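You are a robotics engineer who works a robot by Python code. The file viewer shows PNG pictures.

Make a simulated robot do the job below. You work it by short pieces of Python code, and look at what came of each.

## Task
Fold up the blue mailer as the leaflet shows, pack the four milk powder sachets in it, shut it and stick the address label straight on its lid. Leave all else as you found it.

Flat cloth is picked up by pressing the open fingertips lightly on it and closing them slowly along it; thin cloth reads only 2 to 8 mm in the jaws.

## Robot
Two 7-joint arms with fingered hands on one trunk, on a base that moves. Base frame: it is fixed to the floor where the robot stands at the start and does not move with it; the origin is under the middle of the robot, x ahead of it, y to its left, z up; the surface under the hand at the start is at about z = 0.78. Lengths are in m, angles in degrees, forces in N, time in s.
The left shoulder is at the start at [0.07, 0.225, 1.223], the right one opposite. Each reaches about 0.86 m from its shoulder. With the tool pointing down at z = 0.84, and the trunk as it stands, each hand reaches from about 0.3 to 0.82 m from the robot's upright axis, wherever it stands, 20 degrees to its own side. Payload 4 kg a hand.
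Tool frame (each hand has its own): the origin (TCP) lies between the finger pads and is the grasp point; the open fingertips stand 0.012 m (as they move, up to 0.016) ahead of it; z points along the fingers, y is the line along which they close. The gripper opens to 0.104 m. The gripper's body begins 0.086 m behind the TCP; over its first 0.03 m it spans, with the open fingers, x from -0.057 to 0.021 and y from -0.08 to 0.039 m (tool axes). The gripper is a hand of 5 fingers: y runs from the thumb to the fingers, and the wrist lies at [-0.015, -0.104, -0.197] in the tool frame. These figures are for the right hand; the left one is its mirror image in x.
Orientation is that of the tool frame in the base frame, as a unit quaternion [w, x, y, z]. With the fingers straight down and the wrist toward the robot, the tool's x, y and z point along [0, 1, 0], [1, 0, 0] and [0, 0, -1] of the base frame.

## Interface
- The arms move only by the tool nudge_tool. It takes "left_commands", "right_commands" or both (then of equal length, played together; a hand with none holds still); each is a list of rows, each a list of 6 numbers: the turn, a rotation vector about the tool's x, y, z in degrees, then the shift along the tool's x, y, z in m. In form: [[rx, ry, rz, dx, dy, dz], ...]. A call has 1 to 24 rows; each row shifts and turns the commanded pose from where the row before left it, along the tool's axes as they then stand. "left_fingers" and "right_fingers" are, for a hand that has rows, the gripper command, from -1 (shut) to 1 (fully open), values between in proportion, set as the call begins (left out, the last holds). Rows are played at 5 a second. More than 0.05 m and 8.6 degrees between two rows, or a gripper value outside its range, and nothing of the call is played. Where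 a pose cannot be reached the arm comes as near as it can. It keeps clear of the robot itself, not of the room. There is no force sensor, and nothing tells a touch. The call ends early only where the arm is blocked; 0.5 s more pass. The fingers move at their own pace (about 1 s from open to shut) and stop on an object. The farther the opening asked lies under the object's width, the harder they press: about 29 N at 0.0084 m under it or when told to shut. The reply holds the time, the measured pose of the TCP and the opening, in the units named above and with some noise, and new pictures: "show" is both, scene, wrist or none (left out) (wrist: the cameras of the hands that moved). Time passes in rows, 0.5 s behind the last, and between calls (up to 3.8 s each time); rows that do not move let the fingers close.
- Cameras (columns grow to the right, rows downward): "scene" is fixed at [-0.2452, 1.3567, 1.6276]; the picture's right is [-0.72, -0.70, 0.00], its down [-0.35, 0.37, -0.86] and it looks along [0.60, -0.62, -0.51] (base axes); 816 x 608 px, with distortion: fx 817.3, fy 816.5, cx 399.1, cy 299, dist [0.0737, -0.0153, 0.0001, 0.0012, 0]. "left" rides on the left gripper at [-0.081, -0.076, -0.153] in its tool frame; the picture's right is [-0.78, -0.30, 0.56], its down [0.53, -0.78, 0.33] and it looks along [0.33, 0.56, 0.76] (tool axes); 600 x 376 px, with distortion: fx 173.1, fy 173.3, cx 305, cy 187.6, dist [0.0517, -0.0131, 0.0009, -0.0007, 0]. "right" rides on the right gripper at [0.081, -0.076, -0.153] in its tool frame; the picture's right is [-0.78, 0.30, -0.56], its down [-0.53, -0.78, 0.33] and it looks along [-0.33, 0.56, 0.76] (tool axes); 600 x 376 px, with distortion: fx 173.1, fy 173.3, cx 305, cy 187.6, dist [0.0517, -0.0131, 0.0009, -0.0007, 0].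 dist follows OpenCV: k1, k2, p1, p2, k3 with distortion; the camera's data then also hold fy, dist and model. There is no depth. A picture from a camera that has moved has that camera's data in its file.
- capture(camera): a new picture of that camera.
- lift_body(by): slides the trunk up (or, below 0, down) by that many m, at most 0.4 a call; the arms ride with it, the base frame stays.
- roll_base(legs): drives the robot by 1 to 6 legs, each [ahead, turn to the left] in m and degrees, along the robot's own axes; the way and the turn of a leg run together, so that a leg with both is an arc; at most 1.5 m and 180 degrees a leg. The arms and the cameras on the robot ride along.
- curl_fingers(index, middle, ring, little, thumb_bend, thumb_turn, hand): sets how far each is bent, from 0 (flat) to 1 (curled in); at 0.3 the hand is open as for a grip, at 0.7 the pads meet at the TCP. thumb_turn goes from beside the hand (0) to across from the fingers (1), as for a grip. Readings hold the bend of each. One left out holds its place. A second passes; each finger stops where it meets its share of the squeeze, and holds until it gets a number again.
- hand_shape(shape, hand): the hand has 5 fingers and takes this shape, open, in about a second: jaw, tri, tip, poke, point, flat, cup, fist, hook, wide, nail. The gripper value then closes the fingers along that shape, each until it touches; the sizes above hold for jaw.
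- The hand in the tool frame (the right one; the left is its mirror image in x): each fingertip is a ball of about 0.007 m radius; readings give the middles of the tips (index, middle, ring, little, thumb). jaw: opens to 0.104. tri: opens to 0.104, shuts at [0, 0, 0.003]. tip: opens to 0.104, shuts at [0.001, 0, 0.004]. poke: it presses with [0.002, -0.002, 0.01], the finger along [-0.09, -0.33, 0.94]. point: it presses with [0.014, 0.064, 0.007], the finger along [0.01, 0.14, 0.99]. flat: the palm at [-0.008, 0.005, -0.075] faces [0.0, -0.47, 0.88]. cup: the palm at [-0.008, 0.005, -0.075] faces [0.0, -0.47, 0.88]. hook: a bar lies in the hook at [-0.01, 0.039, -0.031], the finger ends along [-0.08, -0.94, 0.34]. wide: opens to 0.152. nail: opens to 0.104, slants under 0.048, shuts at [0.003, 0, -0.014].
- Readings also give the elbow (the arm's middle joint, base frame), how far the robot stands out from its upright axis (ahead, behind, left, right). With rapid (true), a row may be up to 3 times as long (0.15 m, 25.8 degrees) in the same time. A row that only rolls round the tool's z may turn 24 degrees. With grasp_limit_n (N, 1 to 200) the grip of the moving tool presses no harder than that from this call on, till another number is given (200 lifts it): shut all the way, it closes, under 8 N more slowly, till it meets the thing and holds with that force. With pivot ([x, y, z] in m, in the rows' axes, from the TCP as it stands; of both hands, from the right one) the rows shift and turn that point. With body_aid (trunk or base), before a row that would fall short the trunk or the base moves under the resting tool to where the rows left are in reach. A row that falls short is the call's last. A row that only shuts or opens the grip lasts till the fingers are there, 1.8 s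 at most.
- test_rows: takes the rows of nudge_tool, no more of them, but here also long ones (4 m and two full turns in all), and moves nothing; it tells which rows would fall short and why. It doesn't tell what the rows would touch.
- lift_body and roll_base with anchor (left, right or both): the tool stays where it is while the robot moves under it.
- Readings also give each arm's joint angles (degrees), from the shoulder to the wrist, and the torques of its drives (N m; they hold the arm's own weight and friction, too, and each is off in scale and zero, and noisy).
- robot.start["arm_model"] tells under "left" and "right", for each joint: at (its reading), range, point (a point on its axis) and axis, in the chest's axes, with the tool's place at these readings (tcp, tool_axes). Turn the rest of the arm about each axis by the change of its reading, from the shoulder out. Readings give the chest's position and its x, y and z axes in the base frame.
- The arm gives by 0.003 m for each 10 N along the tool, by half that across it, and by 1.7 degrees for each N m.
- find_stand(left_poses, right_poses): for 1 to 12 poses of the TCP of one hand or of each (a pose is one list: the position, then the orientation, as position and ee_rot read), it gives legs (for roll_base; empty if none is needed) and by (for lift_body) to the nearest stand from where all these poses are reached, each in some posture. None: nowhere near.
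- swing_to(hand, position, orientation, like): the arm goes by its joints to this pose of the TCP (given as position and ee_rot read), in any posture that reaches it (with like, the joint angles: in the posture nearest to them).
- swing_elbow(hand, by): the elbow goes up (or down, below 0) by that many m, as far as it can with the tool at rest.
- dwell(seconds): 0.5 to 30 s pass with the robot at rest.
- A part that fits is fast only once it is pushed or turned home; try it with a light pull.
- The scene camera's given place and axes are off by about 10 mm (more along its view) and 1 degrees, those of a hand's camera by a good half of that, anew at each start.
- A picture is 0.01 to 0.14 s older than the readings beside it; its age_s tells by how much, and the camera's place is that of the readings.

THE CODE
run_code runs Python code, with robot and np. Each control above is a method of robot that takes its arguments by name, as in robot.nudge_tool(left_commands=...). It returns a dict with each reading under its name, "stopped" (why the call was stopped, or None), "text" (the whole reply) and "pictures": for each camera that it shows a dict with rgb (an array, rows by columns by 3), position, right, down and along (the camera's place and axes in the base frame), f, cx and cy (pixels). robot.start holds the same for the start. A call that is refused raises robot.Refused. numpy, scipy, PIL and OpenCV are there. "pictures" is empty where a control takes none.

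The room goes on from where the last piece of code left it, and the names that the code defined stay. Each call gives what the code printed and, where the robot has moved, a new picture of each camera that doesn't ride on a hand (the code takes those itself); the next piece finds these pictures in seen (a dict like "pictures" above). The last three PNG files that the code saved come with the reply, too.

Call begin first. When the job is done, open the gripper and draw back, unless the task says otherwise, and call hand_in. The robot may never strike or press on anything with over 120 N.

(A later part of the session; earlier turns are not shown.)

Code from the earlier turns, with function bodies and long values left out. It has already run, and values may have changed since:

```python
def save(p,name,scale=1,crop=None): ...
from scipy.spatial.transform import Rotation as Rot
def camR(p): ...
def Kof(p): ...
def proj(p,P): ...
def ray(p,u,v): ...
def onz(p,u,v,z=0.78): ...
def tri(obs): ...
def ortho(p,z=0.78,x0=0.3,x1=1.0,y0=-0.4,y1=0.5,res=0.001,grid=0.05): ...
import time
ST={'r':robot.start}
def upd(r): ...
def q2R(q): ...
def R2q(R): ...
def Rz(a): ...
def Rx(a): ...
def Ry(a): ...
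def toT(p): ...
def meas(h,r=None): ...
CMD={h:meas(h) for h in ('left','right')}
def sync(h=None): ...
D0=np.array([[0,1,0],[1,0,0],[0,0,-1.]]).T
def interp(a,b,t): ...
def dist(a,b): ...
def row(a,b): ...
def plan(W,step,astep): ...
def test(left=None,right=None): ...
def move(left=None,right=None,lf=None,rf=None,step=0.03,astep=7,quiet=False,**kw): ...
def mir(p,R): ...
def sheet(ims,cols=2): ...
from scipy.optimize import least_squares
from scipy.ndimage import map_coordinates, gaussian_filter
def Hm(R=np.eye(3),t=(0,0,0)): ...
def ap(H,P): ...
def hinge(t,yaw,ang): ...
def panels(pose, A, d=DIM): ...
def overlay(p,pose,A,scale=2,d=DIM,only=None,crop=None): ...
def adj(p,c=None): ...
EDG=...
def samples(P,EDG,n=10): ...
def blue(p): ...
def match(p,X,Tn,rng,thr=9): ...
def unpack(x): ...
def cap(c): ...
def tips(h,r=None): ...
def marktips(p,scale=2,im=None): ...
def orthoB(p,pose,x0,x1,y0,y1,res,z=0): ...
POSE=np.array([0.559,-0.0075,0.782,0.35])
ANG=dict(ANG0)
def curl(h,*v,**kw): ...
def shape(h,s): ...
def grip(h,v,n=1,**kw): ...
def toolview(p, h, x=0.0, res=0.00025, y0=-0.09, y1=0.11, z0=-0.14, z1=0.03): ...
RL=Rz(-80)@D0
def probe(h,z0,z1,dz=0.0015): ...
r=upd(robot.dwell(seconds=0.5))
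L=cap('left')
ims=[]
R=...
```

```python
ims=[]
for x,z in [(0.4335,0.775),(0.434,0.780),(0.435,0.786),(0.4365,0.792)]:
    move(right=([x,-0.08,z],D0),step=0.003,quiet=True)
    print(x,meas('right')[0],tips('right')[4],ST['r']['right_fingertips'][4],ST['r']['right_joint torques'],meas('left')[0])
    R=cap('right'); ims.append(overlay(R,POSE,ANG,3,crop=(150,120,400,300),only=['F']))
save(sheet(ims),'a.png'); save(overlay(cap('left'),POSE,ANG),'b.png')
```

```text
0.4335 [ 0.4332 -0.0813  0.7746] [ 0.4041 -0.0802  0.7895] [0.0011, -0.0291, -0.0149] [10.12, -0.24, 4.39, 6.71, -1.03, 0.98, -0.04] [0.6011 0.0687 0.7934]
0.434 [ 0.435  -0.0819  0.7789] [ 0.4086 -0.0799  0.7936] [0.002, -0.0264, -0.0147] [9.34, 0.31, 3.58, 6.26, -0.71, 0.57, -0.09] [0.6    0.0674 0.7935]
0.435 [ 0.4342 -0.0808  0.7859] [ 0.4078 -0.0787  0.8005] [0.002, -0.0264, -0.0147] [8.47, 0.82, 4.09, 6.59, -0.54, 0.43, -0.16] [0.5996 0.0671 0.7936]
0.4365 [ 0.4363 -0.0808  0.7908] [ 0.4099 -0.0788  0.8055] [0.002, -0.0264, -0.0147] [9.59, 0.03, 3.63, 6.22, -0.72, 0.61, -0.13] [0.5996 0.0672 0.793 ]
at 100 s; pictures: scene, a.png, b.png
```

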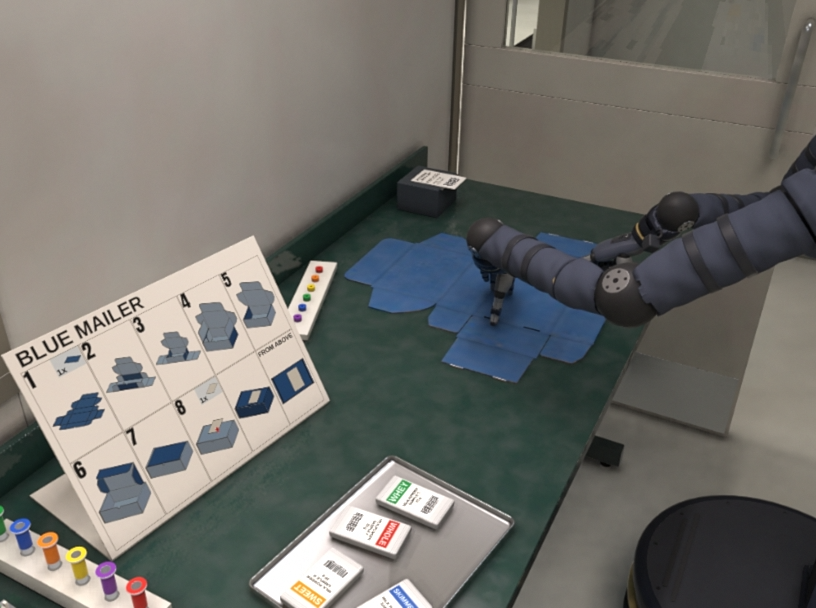

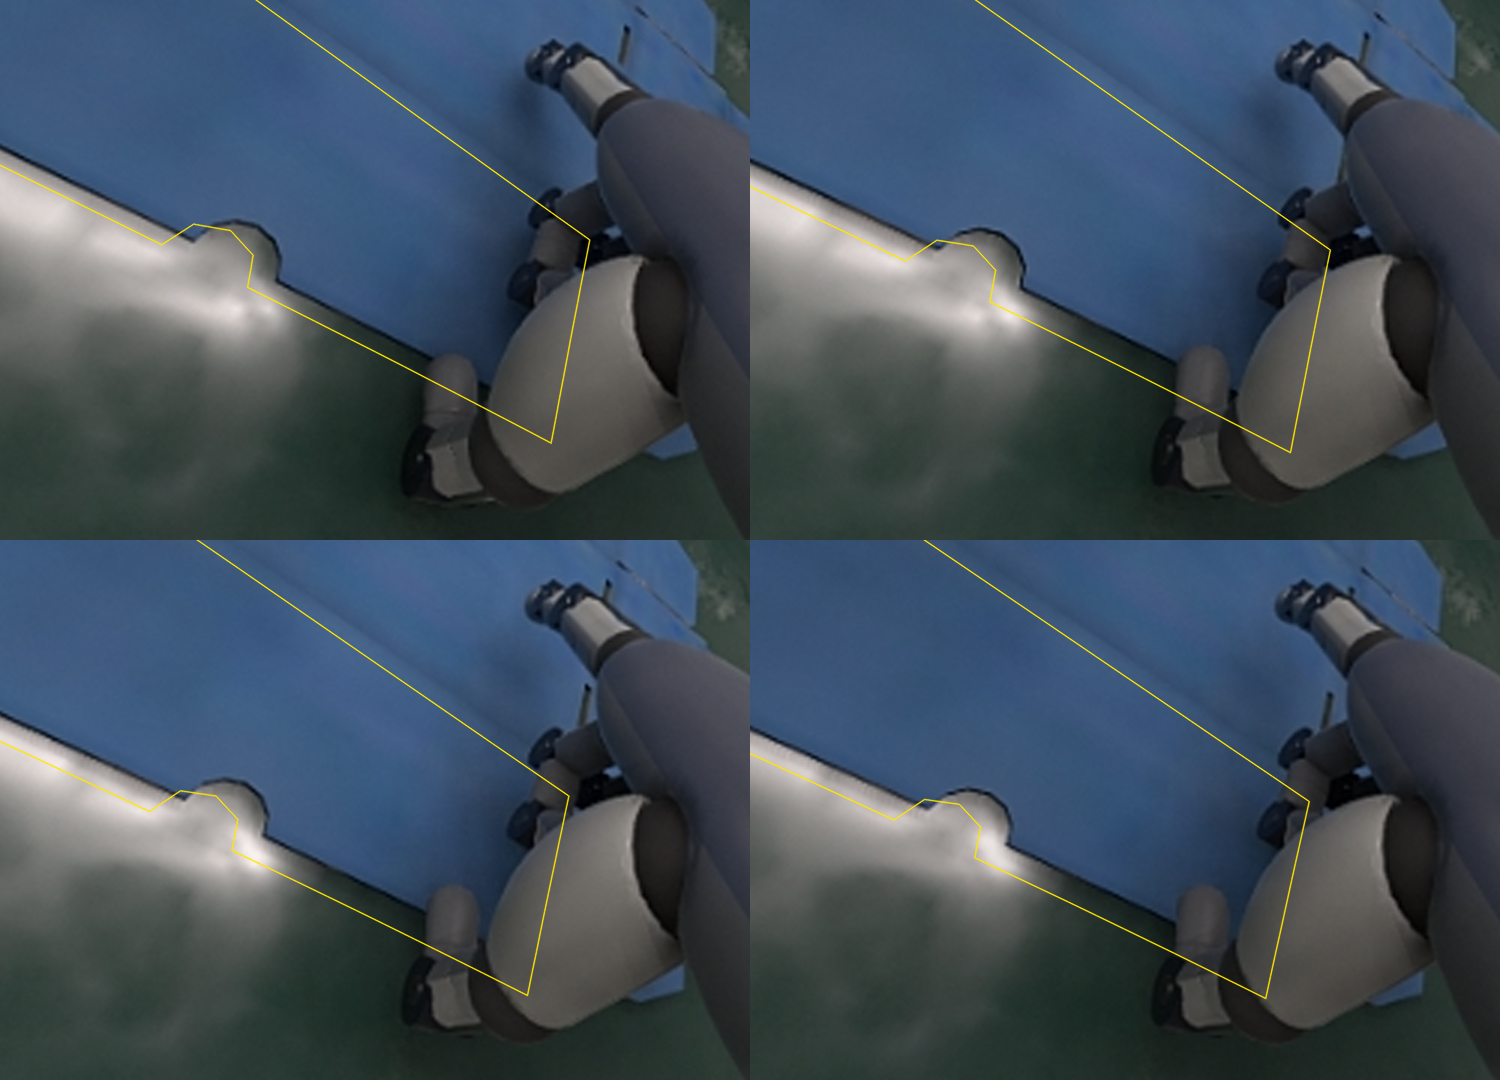

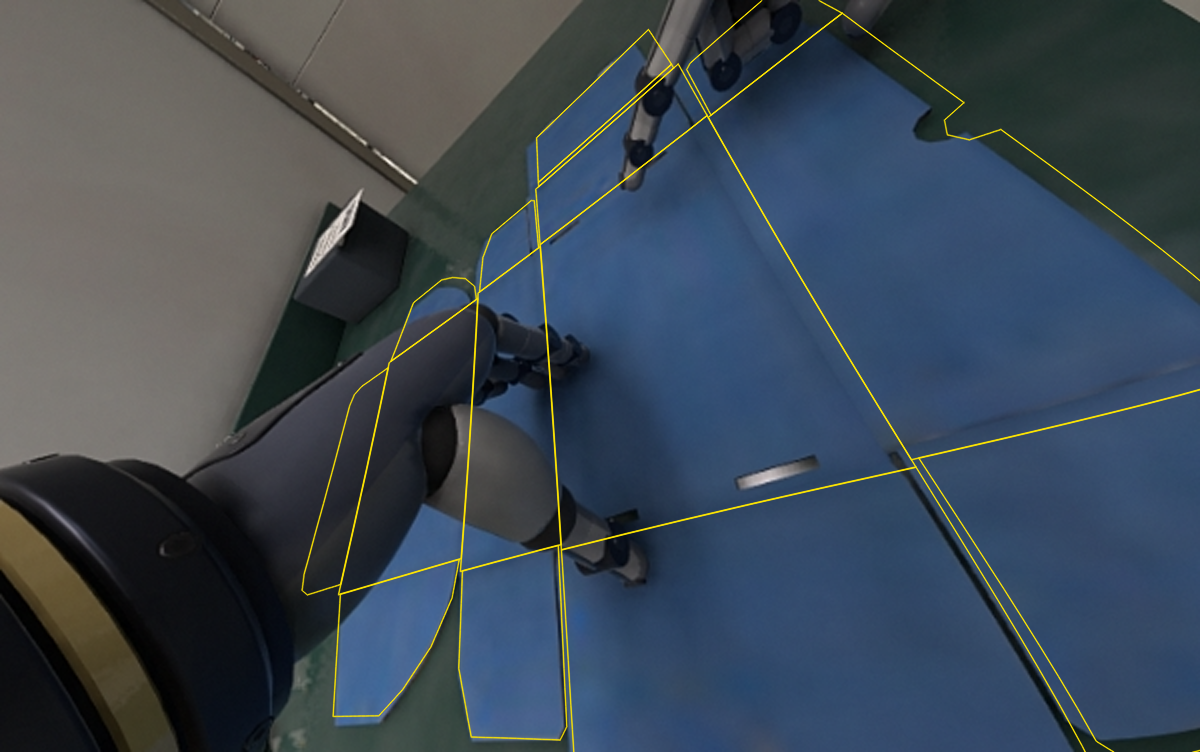

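```python
move(right=([0.46,-0.20,0.93],D0)); shape('right','jaw')
def fit(vs,free,edges,pose=None,A=None,rngs=(10,6,3),n=10,verbose=True,matchf=None):
    pose=np.array(POSE if pose is None else pose,float); A=dict(ANG if A is None else A)
    PI={'x':0,'y':1,'z':2,'yaw':3,'pitch':4,'roll':5}
    x0=np.array([pose[PI[k]] if k in PI else A[k] for k in free],float); x=x0.copy()
    sc=np.array([0.02 if k in 'xyz' else 20. for k in free])
    def un(x):
        p=pose.copy();B=dict(A)
        for k,v in zip(free,x):
            if k in PI: p[PI[k]]=v
            else: B[k]=float(v)
        return p,B
    for rng in rngs:
        X,Tn=samples(panels(*un(x)),edges,n); Ms=[(matchf or match)(p,X,Tn,rng) for p in vs]
        def res(x):
            X,_=samples(panels(*un(x)),edges,n)
            return np.concatenate([((proj(p,X[i])-u)*nn).sum(1) for p,(i,u,nn) in zip(vs,Ms) if len(i)]+[(x-x0)/sc])
        s=least_squares(res,x,loss='soft_l1',f_scale=0.5,x_scale=sc); x=s.x
    if verbose: print('fit n',len(s.fun)-len(x),'med %.2f'%np.median(abs(s.fun)),{k:round(float(v),4 if k in 'xyz' else 1) for k,v in zip(free,x)})
    return un(x)
L=cap('left');R=cap('right');S=cap('scene')
POSE,ANG=fit([L,R,S],['x','y','yaw'],EDG,rngs=(14,8,4,3))
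save(ortho(R,x0=0.25,x1=1.15,y0=-0.55,y1=0.35),'a.png'); save(overlay(R,POSE,ANG),'b.png')
```

```text
right at [ 0.4594 -0.2014  0.9312] err mm [-0.6 -1.4  1.2] ang 0.2 w 0.1082 J [22.0, 42.1, -30.9, 131.4, 25.0, -93.3, 47.1]
fit n 315 med 0.37 {'x': 0.5659, 'y': -0.0091, 'yaw': 1.8}
at 103 s; pictures: scene, a.png, b.png
```

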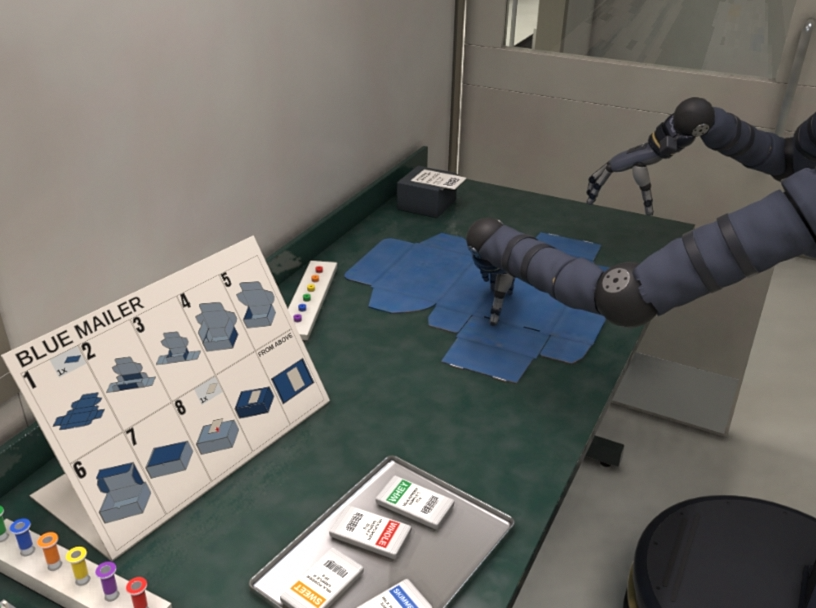

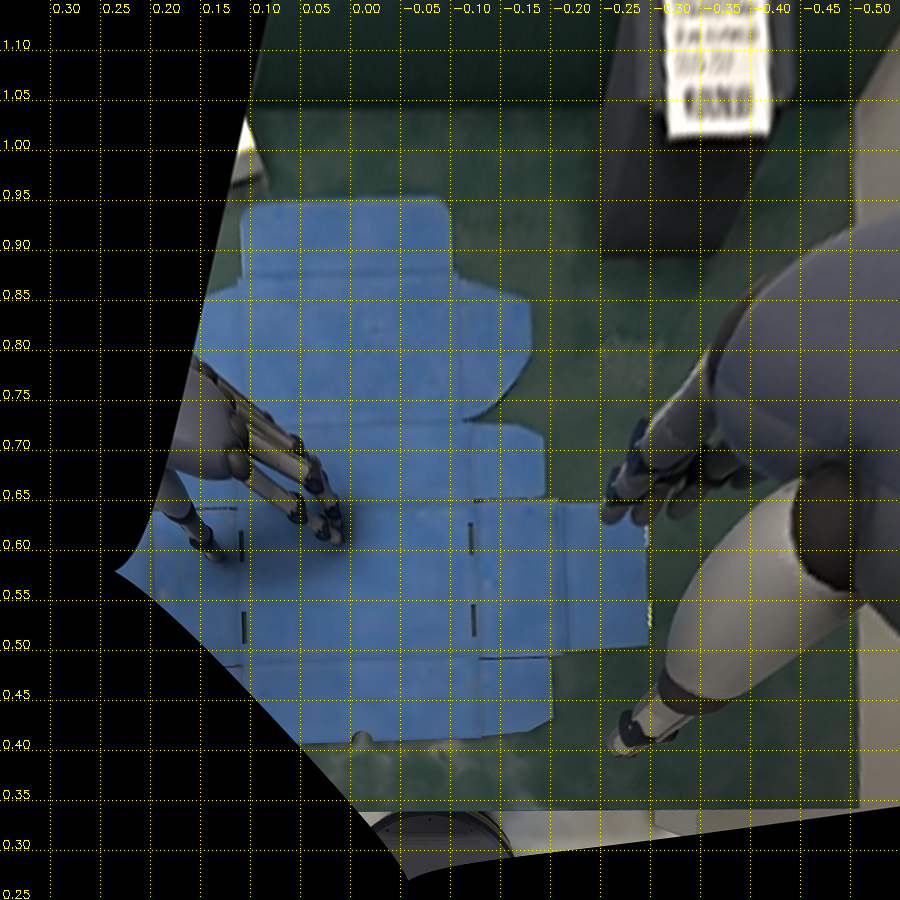

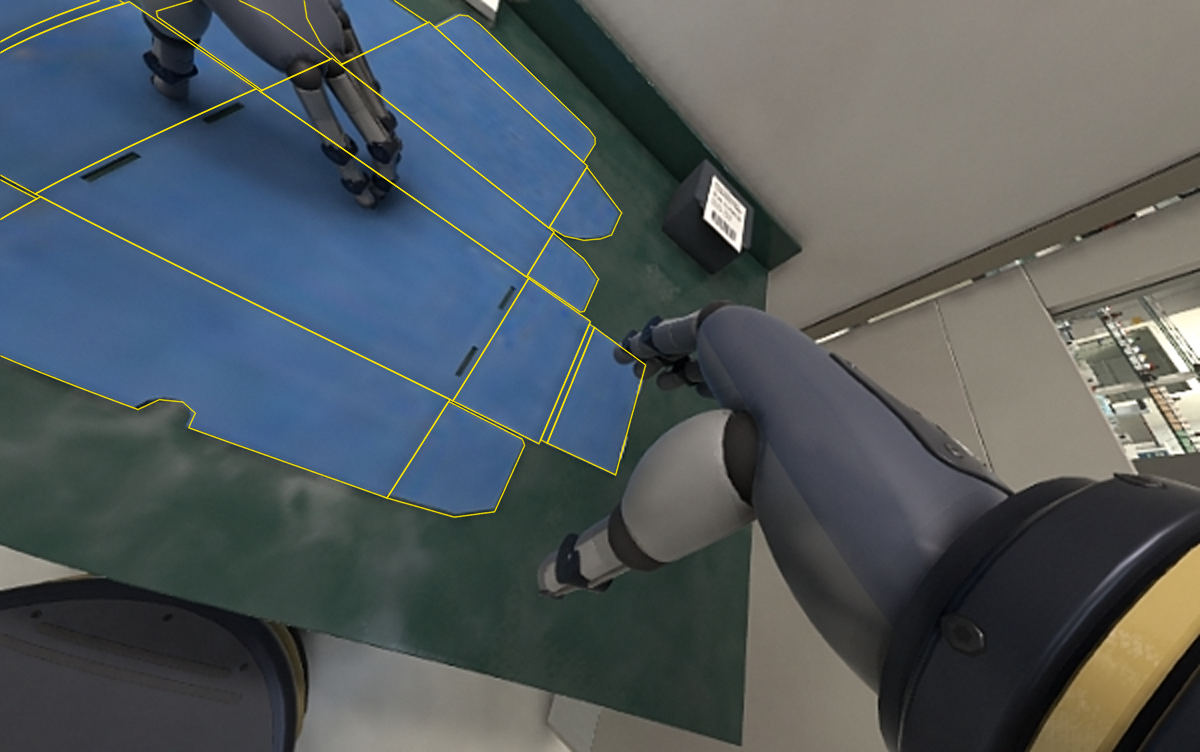

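```python
p,R_=CMD['left']
move(left=(p+[-0.135,0.005,-0.001],Rz(-1.8)@R_),step=0.012)
r=upd(robot.roll_base(legs=[[-0.12,0]],anchor='left')); print(r['text'])
print(meas('left')[0],CMD['left'][0])
sync('right')
POSE[0]-=0.135;POSE[1]+=0.005;POSE[3]=0
L=cap('left');R=cap('right');S=cap('scene')
POSE,ANG=fit([L,R,S],['x','y','yaw'],EDG,rngs=(14,8,4,3))
save(overlay(L,POSE,ANG),'a.png'); save(overlay(R,POSE,ANG),'b.png')
```

```text
left at [0.468  0.0722 0.7932] err mm [ 3.  -2.8  6.2] ang 1.6 w 0.0988 J [36.1, 34.6, -56.7, 95.2, 71.3, -58.7, -40.7]
time: 112.1
left_position: [0.431, 0.1983, 0.7928]
left_ee_rot: [0.01, 0.977, 0.213, 0.008]
left_width: 0.0966
left_shape: jaw
left_bend: [0.3, 0.3, 0.3, 0.3, 0.37, 0.98]
left_fingertips: [[-0.0056, 0.0578, 0.0023], [0.011, 0.0584, 0.0047], [0.0283, 0.0605, -0.0005], [0.0435, 0.0571, -0.019], [-0.0004, -0.0587, 0.0007]]
left_joint angles: [48.2, 20.5, -53.9, 62.6, 79.9, -63.3, -59.7]
left_joint torques: [9.46, 1.36, 1.36, 2.42, -0.3, -1.0, -0.04]
left_elbow: [0.0954, 0.3644, 1.0224]
right_position: [0.3829, -0.1019, 0.9295]
right_ee_rot: [0.001, 0.603, 0.798, 0.001]
right_width: 0.0949
right_shape: jaw
right_bend: [0.31, 0.3, 0.3, 0.32, 0.34, 0.97]
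right_fingertips: [[0.0059, 0.058, 0.0016], [-0.0106, 0.0589, 0.0037], [-0.0276, 0.0597, -0.0002], [-0.0428, 0.0574, -0.019], [0.0005, -0.0604, 0.0004]]
right_joint angles: [22.1, 42.1, -30.9, 131.3, 25.0, -93.4, 47.1]
right_joint torques: [10.24, 4.75, 5.32, 4.43, -0.6, 0.64, -0.12]
right_elbow: [0.1774, -0.4069, 0.9925]
trunk travel left (down, up): [-0.717, 0.223]
robot x, y, heading: [-0.1177, -0.0315, 16.0]
stands out: [0.652, 0.27, 0.407, 0.515]
chest position: [-0.1154, -0.0331, 1.2223]
chest axes: [[0.9613, 0.2755, 0.0007], [-0.2755, 0.9613, -0.0001], [-0.0007, -0.0001, 1.0]]
[0.4687 0.0735 0.7928] [0.465 0.075 0.787]
fit n 36 med 0.21 {'x': 0.4096, 'y': -0.0139, 'yaw': 3.5}
at 113 s; pictures: scene, a.png, b.png
```

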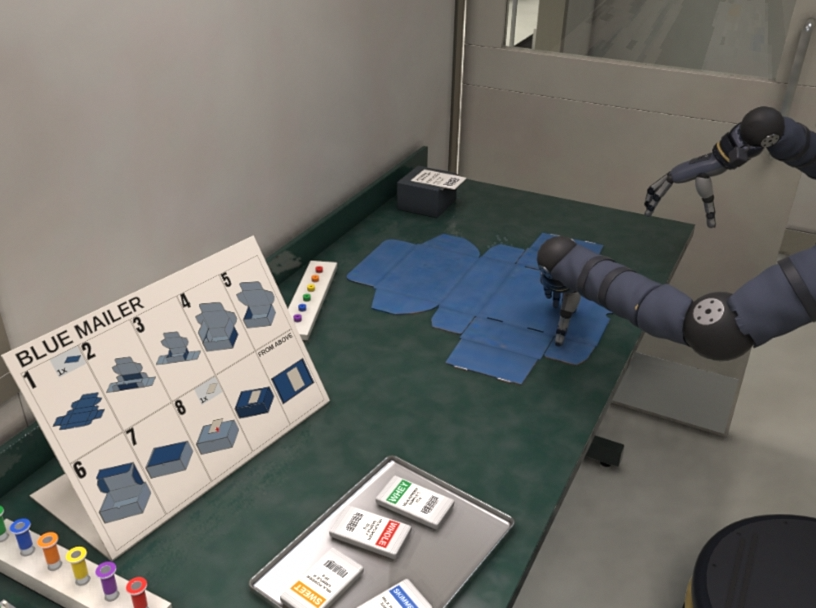

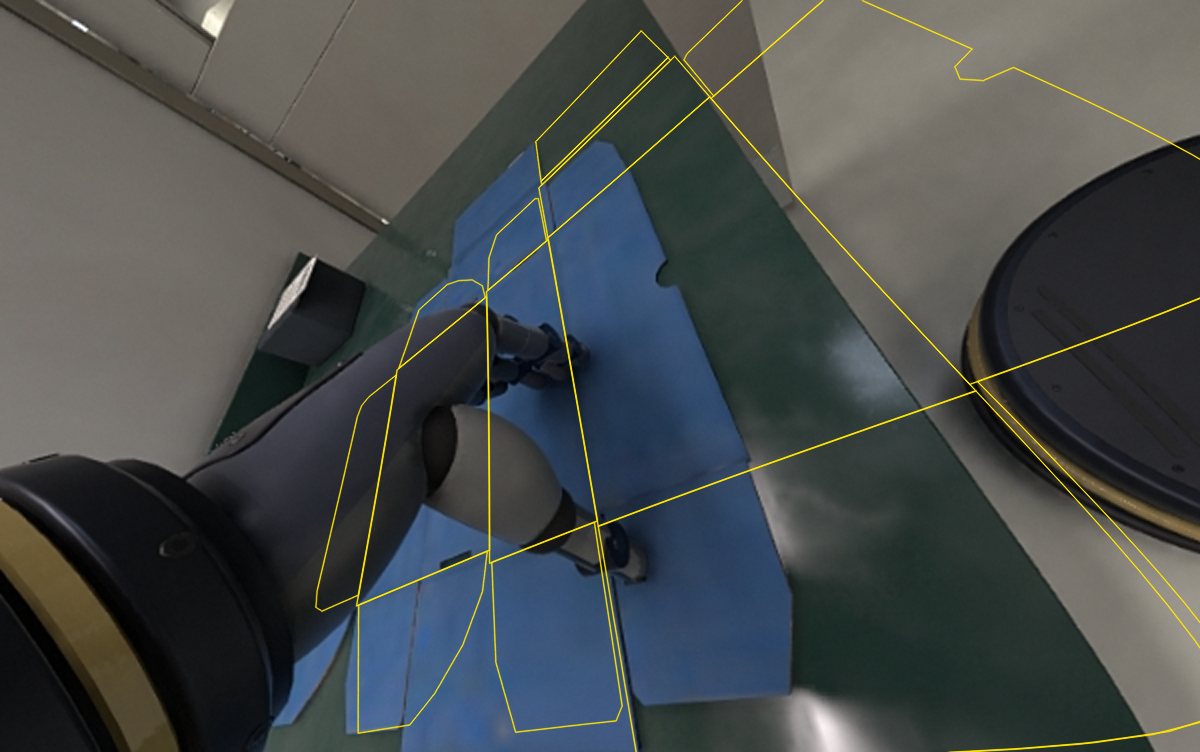

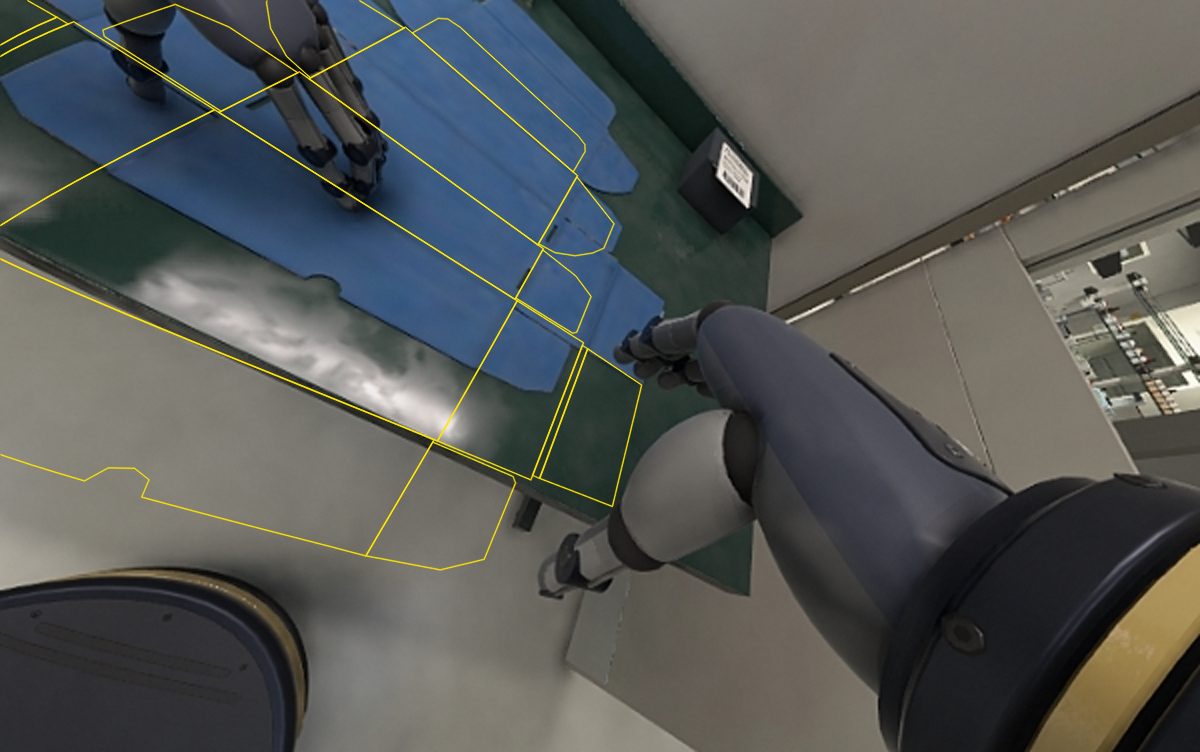

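```python
move(left=(CMD['left'][0]+[0,0,0.05],None))
move(left=([0.46,0.12,0.87],D0),right=([0.46,-0.14,0.87],D0))
shape('left','flat');shape('right','flat'); upd(robot.dwell(seconds=0.5))
print(ST['r']['left_fingertips'],ST['r']['right_fingertips'])
POSE=np.array([0.558,-0.01,0.782,2.0])
L=cap('left');R=cap('right');S=cap('scene')
POSE,ANG=fit([L,R,S],['x','y','yaw'],EDG,rngs=(14,8,4,3))
move(left=([0.48,0.09,0.79],D0),right=([0.48,-0.11,0.79],D0),step=0.02)
for z in [0.780,0.776,0.772,0.768]:
    move(left=([0.48,0.09,z],D0),right=([0.48,-0.11,z],D0),quiet=True)
    for h in ('left','right'): print(h,z,meas(h)[0][2],tips(h)[:,2],ST['r'][h+'_joint torques'])
save(overlay(cap('right'),POSE,ANG),'b.png')
```

```text
left at [0.468  0.0736 0.8435] err mm [ 3.  -1.4  6.5] ang 1.6 w 0.1042 J [50.7, 23.2, -52.8, 69.8, 79.6, -67.5, -53.3]
left at [0.4621 0.1185 0.8744] err mm [ 2.1 -1.5  4.4] ang 1.7 w 0.1042 J [37.9, 25.6, -46.6, 100.2, 18.0, -80.9, 47.9]
right at [ 0.4582 -0.1381  0.8704] err mm [-1.8  1.9  0.4] ang 0.2 w 0.0949 J [33.6, 24.9, -40.2, 101.2, 16.4, -82.3, 41.7]
[[-0.0119, 0.096, -0.025], [0.0116, 0.1054, -0.0189], [0.0328, 0.098, -0.0244], [0.0538, 0.0733, -0.0333], [-0.0405, 0.0563, -0.0473]] [[0.0112, 0.0947, -0.0224], [-0.0102, 0.1061, -0.0205], [-0.0332, 0.0971, -0.0243], [-0.0532, 0.0704, -0.0315], [0.0403, 0.0567, -0.0469]]
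fit n 314 med 0.28 {'x': 0.5587, 'y': -0.009, 'yaw': 2.1}
left at [0.4847 0.0889 0.7945] err mm [ 4.7 -1.1  4.5] ang 1.7 w 0.0959 J [36.5, 18.6, -51.2, 84.3, 11.8, -68.5, 49.6]
right at [ 0.4777 -0.1097  0.7906] err mm [-2.3  0.3  0.6] ang 0.0 w 0.0 J [31.7, 18.4, -44.0, 86.4, 9.9, -70.0, 43.0]
left 0.78 0.7837999999999999 [0.8107 0.8042 0.8091 0.8171 0.8329] [13.59, -0.28, 4.82, 5.59, -0.74, 0.56, 0.08]
right 0.78 0.7808999999999999 [0.8056 0.8014 0.8052 0.8132 0.828 ] [14.1, -0.2, 4.53, 6.41, -0.56, 0.75, -0.09]
left 0.776 0.7814999999999999 [0.8084 0.8019 0.8068 0.8148 0.8306] [14.64, -0.14, 5.18, 5.59, -0.61, 0.49, 0.03]
right 0.776 0.7746999999999999 [0.7993 0.7951 0.7988 0.8087 0.8218] [15.3, 0.49, 4.68, 6.09, -0.55, 0.66, -0.13]
left 0.772 0.7762999999999999 [0.803  0.7965 0.8014 0.8094 0.8254] [13.72, 0.29, 5.0, 5.43, -0.67, 0.51, 0.06]
right 0.772 0.7719999999999999 [0.7967 0.7925 0.7963 0.8046 0.8191] [14.43, -0.14, 4.78, 6.36, -0.57, 0.75, -0.11]
left 0.768 0.7738999999999999 [0.8006 0.7941 0.799  0.807  0.823 ] [13.32, -0.75, 4.83, 4.82, -0.7, 0.61, 0.03]
right 0.768 0.7687999999999999 [0.7938 0.7886 0.7934 0.8016 0.816 ] [13.94, 0.39, 4.46, 6.34, -0.56, 0.72, -0.09]
at 127 s; pictures: scene, b.png
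```

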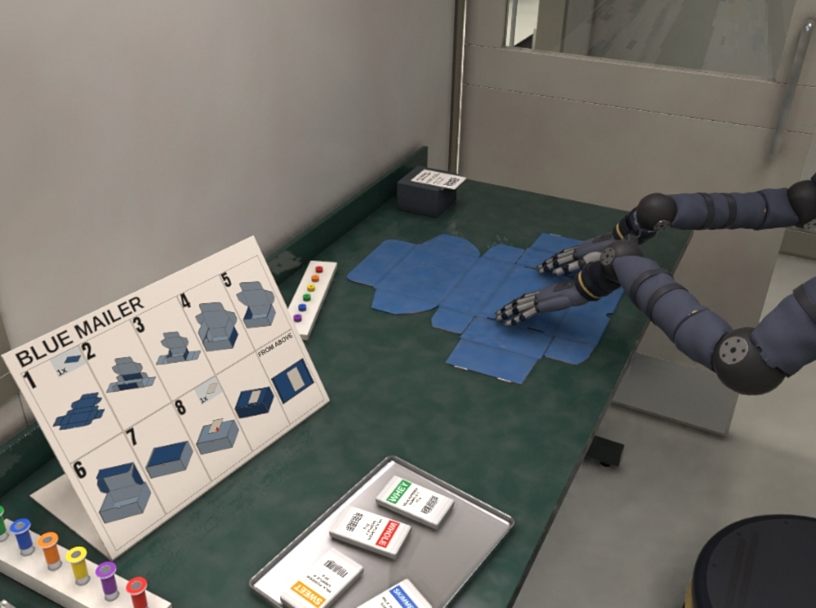

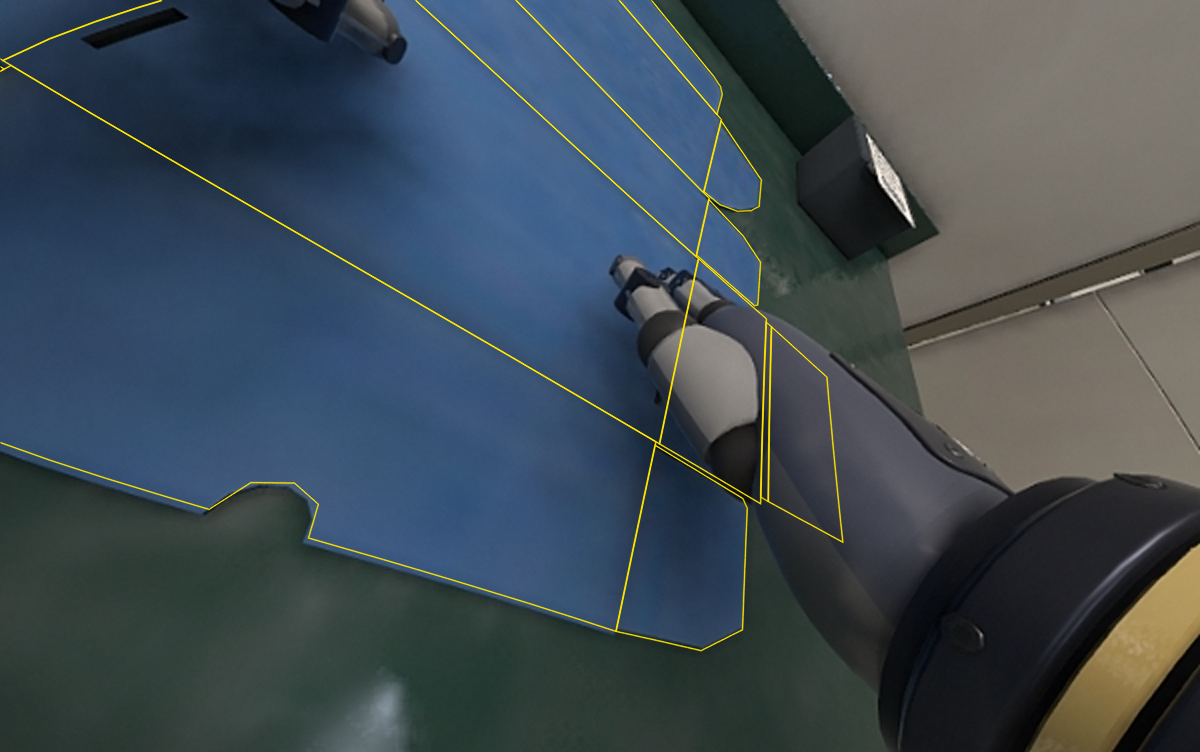

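```python
def sync(h=None,n=3):
    hs=[h] if h else ['left','right']; ms={k:[] for k in hs}
    for i in range(n):
        upd(robot.dwell(seconds=0.5))
        for k in hs: ms[k].append(meas(k))
    for k in hs: CMD[k]=(np.mean([m[0] for m in ms[k]],0),Rot.from_matrix([m[1] for m in ms[k]]).mean().as_matrix())
sync('left')
move(left=([0.48,0.09,0.7645],D0),right=([0.48,-0.11,0.7645],D0),step=0.004)
for h in ('left','right'): print(h,meas(h)[0][2],tips(h)[:,2],ST['r'][h+'_joint torques'])
move(left=([0.44,0.09,0.7645],D0),right=([0.44,-0.11,0.7645],D0),step=0.005)
for h in ('left','right'): print(h,meas(h)[0][2],tips(h)[:,2],ST['r'][h+'_joint torques'])
S=cap('scene')
save(overlay(S,POSE,ANG,3,crop=(330,200,700,400)),'b.png')
```

```text
left at [0.4811 0.0903 0.764 ] err mm [ 1.1  0.3 -0.5] ang 0.8 w 0.0959 J [35.0, 17.9, -52.3, 81.0, 9.4, -65.4, 49.7]
right at [ 0.478  -0.1098  0.7674] err mm [-2.   0.2  2.9] ang 0.7 w 0.0 J [31.0, 18.2, -45.6, 83.2, 8.4, -65.7, 44.5]
left 0.7639999999999999 [0.7902 0.7879 0.7898 0.7984 0.8119] [12.01, 0.75, 4.37, 4.43, -0.45, 0.27, 0.13]
right 0.7673999999999999 [0.7932 0.7891 0.7928 0.7999 0.8152] [12.29, 0.03, 3.85, 5.19, -0.21, 0.29, -0.08]
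left at [0.4402 0.0919 0.7643] err mm [ 0.2  1.9 -0.2] ang 0.2 w 0.0 J [30.1, 20.8, -52.4, 90.2, 7.1, -69.4, 52.2]
right at [ 0.4391 -0.1091  0.7662] err mm [-0.9  0.9  1.7] ang 0.7 w 0.0 J [25.8, 20.9, -45.6, 92.1, 5.8, -68.9, 47.0]
left 0.7642999999999999 [0.79   0.7898 0.7889 0.798  0.8117] [12.09, 0.39, 4.72, 5.3, -0.55, 0.2, 0.04]
right 0.7661999999999999 [0.7921 0.7879 0.7918 0.8012 0.814 ] [10.07, 1.38, 3.38, 4.92, 0.06, -0.1, -0.13]
at 131 s; pictures: scene, b.png
```

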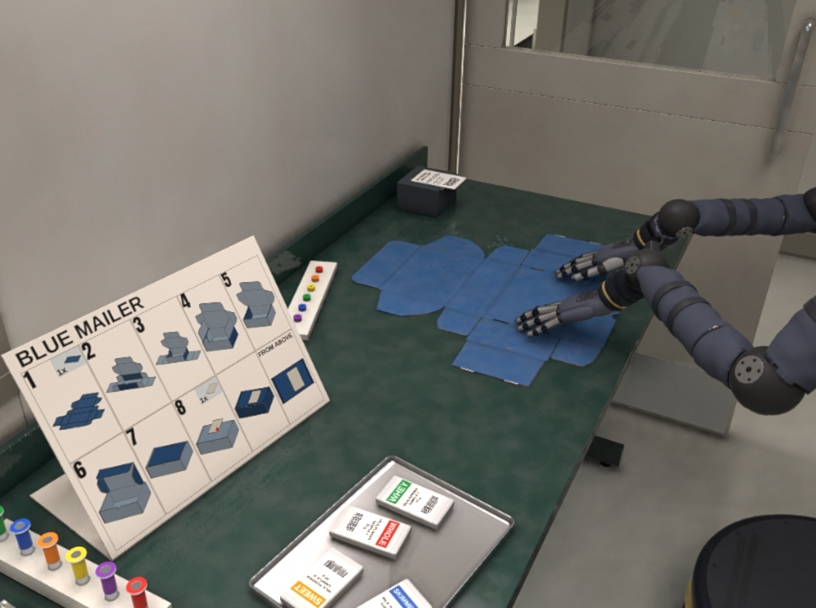

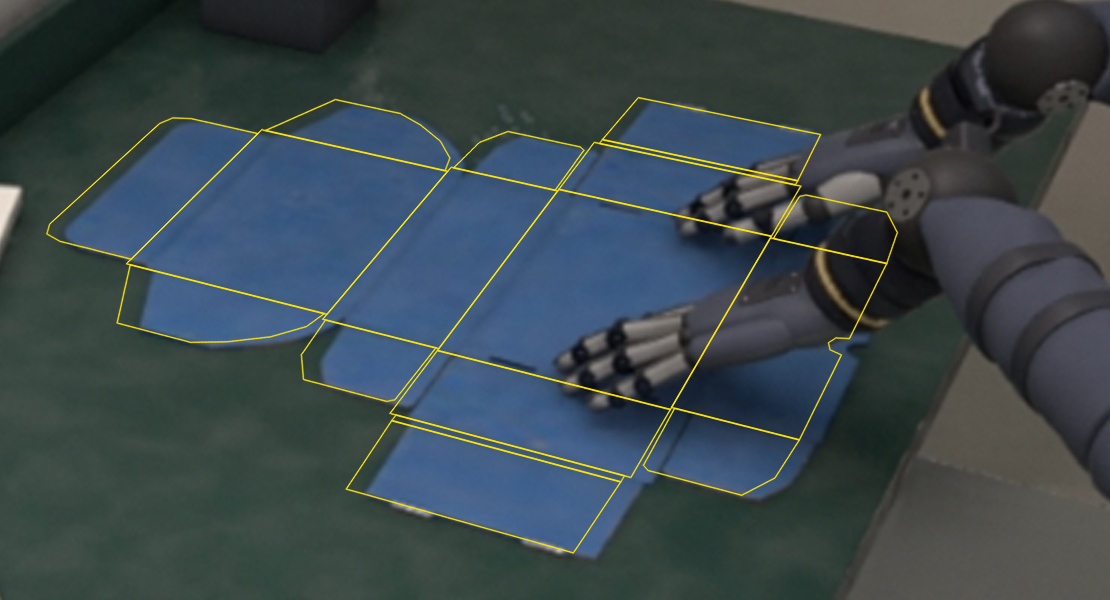

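```python
move(left=([0.44,0.09,0.82],D0),right=([0.44,-0.11,0.82],D0))
move(left=([0.545,0.225,0.82],D0),right=([0.545,-0.245,0.82],D0))
POSE[0]-=0.013
L=cap('left');R=cap('right');S=cap('scene')
POSE,ANG=fit([L,R,S],['x','y','yaw'],EDG,rngs=(14,8,4,3))
print(tips('left')[1],tips('right')[1])
move(left=([0.545,0.225,0.775],D0),right=([0.545,-0.245,0.775],D0),step=0.015)
move(left=([0.545,0.225,0.7655],D0),right=([0.545,-0.245,0.765],D0),step=0.004)
print(tips('left')[1],tips('right')[1])
move(left=([0.47,0.225,0.7655],D0),right=([0.47,-0.245,0.765],D0),step=0.007)
print(tips('left')[1],tips('right')[1])
S=cap('scene')
save(overlay(S,POSE,ANG,3,crop=(330,200,700,400)),'b.png')
```

```text
left at [0.4408 0.0901 0.8181] err mm [ 0.8  0.1 -1.9] ang 0.1 w 0.0959 J [33.7, 22.0, -51.3, 97.0, 11.0, -77.7, 51.3]
right at [ 0.4401 -0.1086  0.8216] err mm [0.1 1.4 1.6] ang 0.2 w 0.0 J [28.7, 21.6, -43.5, 99.1, 9.6, -78.2, 45.1]
left at [0.5446 0.225  0.8182] err mm [-0.4  0.  -1.8] ang 0.2 w 0.0959 J [42.0, 28.3, -44.0, 74.7, 27.2, -60.7, 32.0]
right at [ 0.5426 -0.2446  0.8219] err mm [-2.4  0.4  1.9] ang 0.1 w 0.0 J [38.7, 28.5, -36.8, 75.7, 26.8, -61.9, 26.7]
fit n 243 med 0.41 {'x': 0.5467, 'y': -0.0088, 'yaw': 2.1}
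[0.651 0.236 0.838] [ 0.6483 -0.2545  0.8413]
left at [0.5442 0.2253 0.7726] err mm [-0.8  0.3 -2.4] ang 0.2 w 0.0959 J [40.6, 26.6, -46.0, 68.3, 26.0, -53.9, 32.2]
right at [ 0.5427 -0.2427  0.7745] err mm [-2.3  2.3 -0.5] ang 0.1 w 0.0 J [36.7, 26.0, -37.7, 69.3, 24.7, -55.0, 26.2]
left at [0.5463 0.2247 0.7656] err mm [ 1.3 -0.3  0.1] ang 0.4 w 0.0959 J [40.3, 26.0, -46.1, 66.8, 25.4, -52.4, 32.1]
right at [ 0.5431 -0.2449  0.7645] err mm [-1.9  0.1 -0.5] ang 0.3 w 0.0 J [36.4, 25.6, -37.8, 67.9, 24.3, -53.6, 26.0]
[0.6526 0.2359 0.7859] [ 0.6496 -0.255   0.7859]
left at [0.4704 0.2257 0.7651] err mm [ 0.4  0.7 -0.4] ang 0.4 w 0.0959 J [29.3, 34.1, -44.3, 87.2, 20.6, -58.3, 40.2]
right at [ 0.4675 -0.2442  0.765 ] err mm [-2.5  0.8 -0. ] ang 0.4 w 0.0 J [25.0, 33.6, -36.9, 87.9, 20.8, -58.4, 34.5]
[0.5795 0.2365 0.7885] [ 0.5731 -0.2549  0.7855]
at 139 s; pictures: scene, b.png
```

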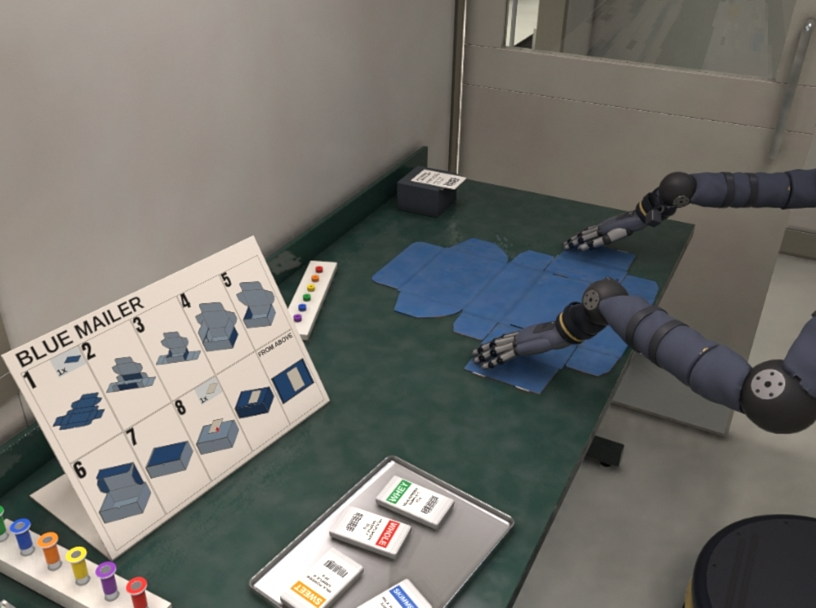

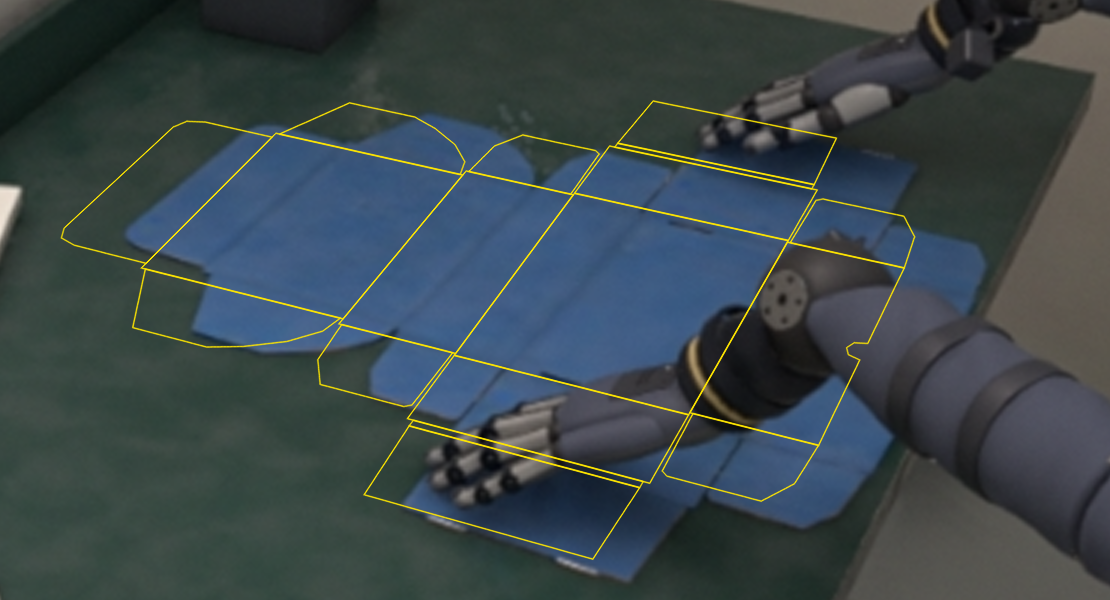

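```python
from scipy.ndimage import distance_transform_edt, binary_erosion
from scipy.optimize import differential_evolution
def edgemap(p):
    B=blue(p); m=B>38; e=m&~binary_erosion(m); return distance_transform_edt(~e)
def coarse(vs,free,rng,edges,pose=None,A=None):
    pose=np.array(POSE if pose is None else pose,float); A=dict(ANG if A is None else A)
    PI={'x':0,'y':1,'z':2,'yaw':3}; Ds=[edgemap(p) for p in vs]
    x0=np.array([pose[PI[k]] if k in PI else A[k] for k in free],float)
    def un(x):
        p=pose.copy();B=dict(A)
        for k,v in zip(free,x):
            if k in PI: p[PI[k]]=v
            else: B[k]=float(v)
        return p,B
    def cost(x):
        X,_=samples(panels(*un(x)),edges,6); c=0
        for p,D in zip(vs,Ds):
            uv=proj(p,X); c+=np.minimum(map_coordinates(D,[uv[:,1],uv[:,0]],order=1,cval=8),8).sum()
        return c
    s=differential_evolution(cost,[(a-b,a+b) for a,b in zip(x0,rng)],maxiter=18,popsize=10,polish=False,seed=1,x0=x0)
    return un(s.x)
t0=time.time()
L=cap('left');R=cap('right');S=cap('scene')
POSE[0]=0.49
POSE,ANG=coarse([L,R,S],['x','y','yaw'],[0.03,0.03,6],EDG)
POSE,ANG=fit([L,R,S],['x','y','yaw'],EDG,rngs=(6,4,3)); print(time.time()-t0)
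save(overlay(S,POSE,ANG,3,crop=(330,200,700,400)),'b.png'); save(overlay(R,POSE,ANG),'a.png')
```

```text
fit n 205 med 0.38 {'x': 0.5031, 'y': -0.0026, 'yaw': -1.6}
10.54414987564087
at 139 s; pictures: b.png, a.png
```

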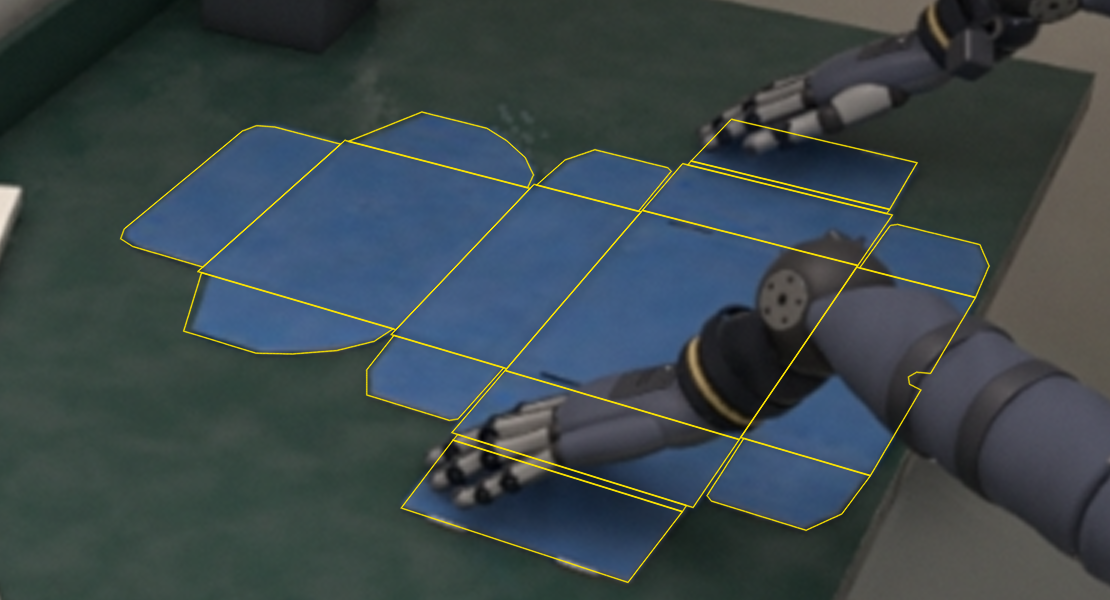

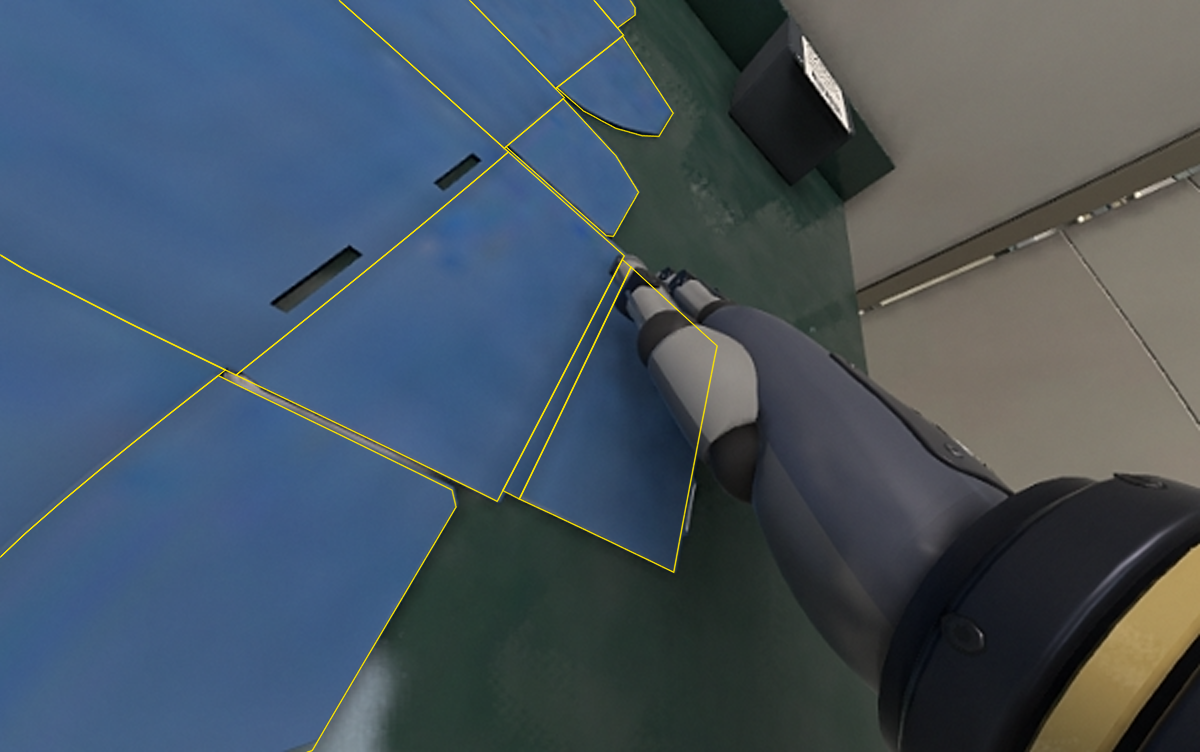

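```python
move(left=([0.47,0.225,0.775],D0),quiet=True); move(left=([0.49,0.225,0.775],D0),quiet=True); move(left=([0.49,0.225,0.7645],D0),step=0.004)
move(left=([0.474,0.225,0.7645],D0),step=0.004,quiet=True)
move(left=([0.39,0.225,0.7645],D0),right=([0.395,-0.245,0.765],D0),step=0.006)
print(tips('left')[1],tips('right')[1])
move(left=([0.395,0.225,0.85],D0),right=([0.40,-0.245,0.85],D0))
L=cap('left');R=cap('right');S=cap('scene')
POSE[0]=0.43
POSE,ANG=coarse([L,R,S],['x','y','yaw'],[0.03,0.03,6],EDG)
POSE,ANG=fit([L,R,S],['x','y','yaw'],EDG,rngs=(6,4,3))
save(overlay(L,POSE,ANG),'b.png'); save(overlay(R,POSE,ANG),'a.png')
```

```text
left at [0.4909 0.2264 0.766 ] err mm [0.9 1.4 1.5] ang 0.5 w 0.0959 J [32.4, 32.4, -45.4, 82.4, 22.0, -56.7, 38.7]
left at [0.3902 0.2258 0.7653] err mm [0.2 0.8 0.8] ang 0.7 w 0.0959 J [18.7, 41.8, -44.0, 104.1, 15.1, -61.4, 49.0]
right at [ 0.3946 -0.2446  0.769 ] err mm [-0.4  0.4  4. ] ang 0.9 w 0.0 J [13.1, 39.9, -34.4, 104.0, 16.0, -61.0, 41.5]
[0.4959 0.2367 0.7854] [ 0.4998 -0.2554  0.7886]
left at [0.3941 0.2256 0.8505] err mm [-0.9  0.6  0.5] ang 0.3 w 0.0959 J [24.3, 44.8, -40.3, 113.9, 23.3, -73.8, 47.1]
right at [ 0.3977 -0.2434  0.8528] err mm [-2.3  1.6  2.8] ang 0.0 w 0.0 J [19.6, 43.4, -32.2, 113.4, 24.2, -74.0, 41.1]
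fit n 278 med 0.19 {'x': 0.4218, 'y': -0.0068, 'yaw': 1.0}
at 147 s; pictures: scene, b.png, a.png
```

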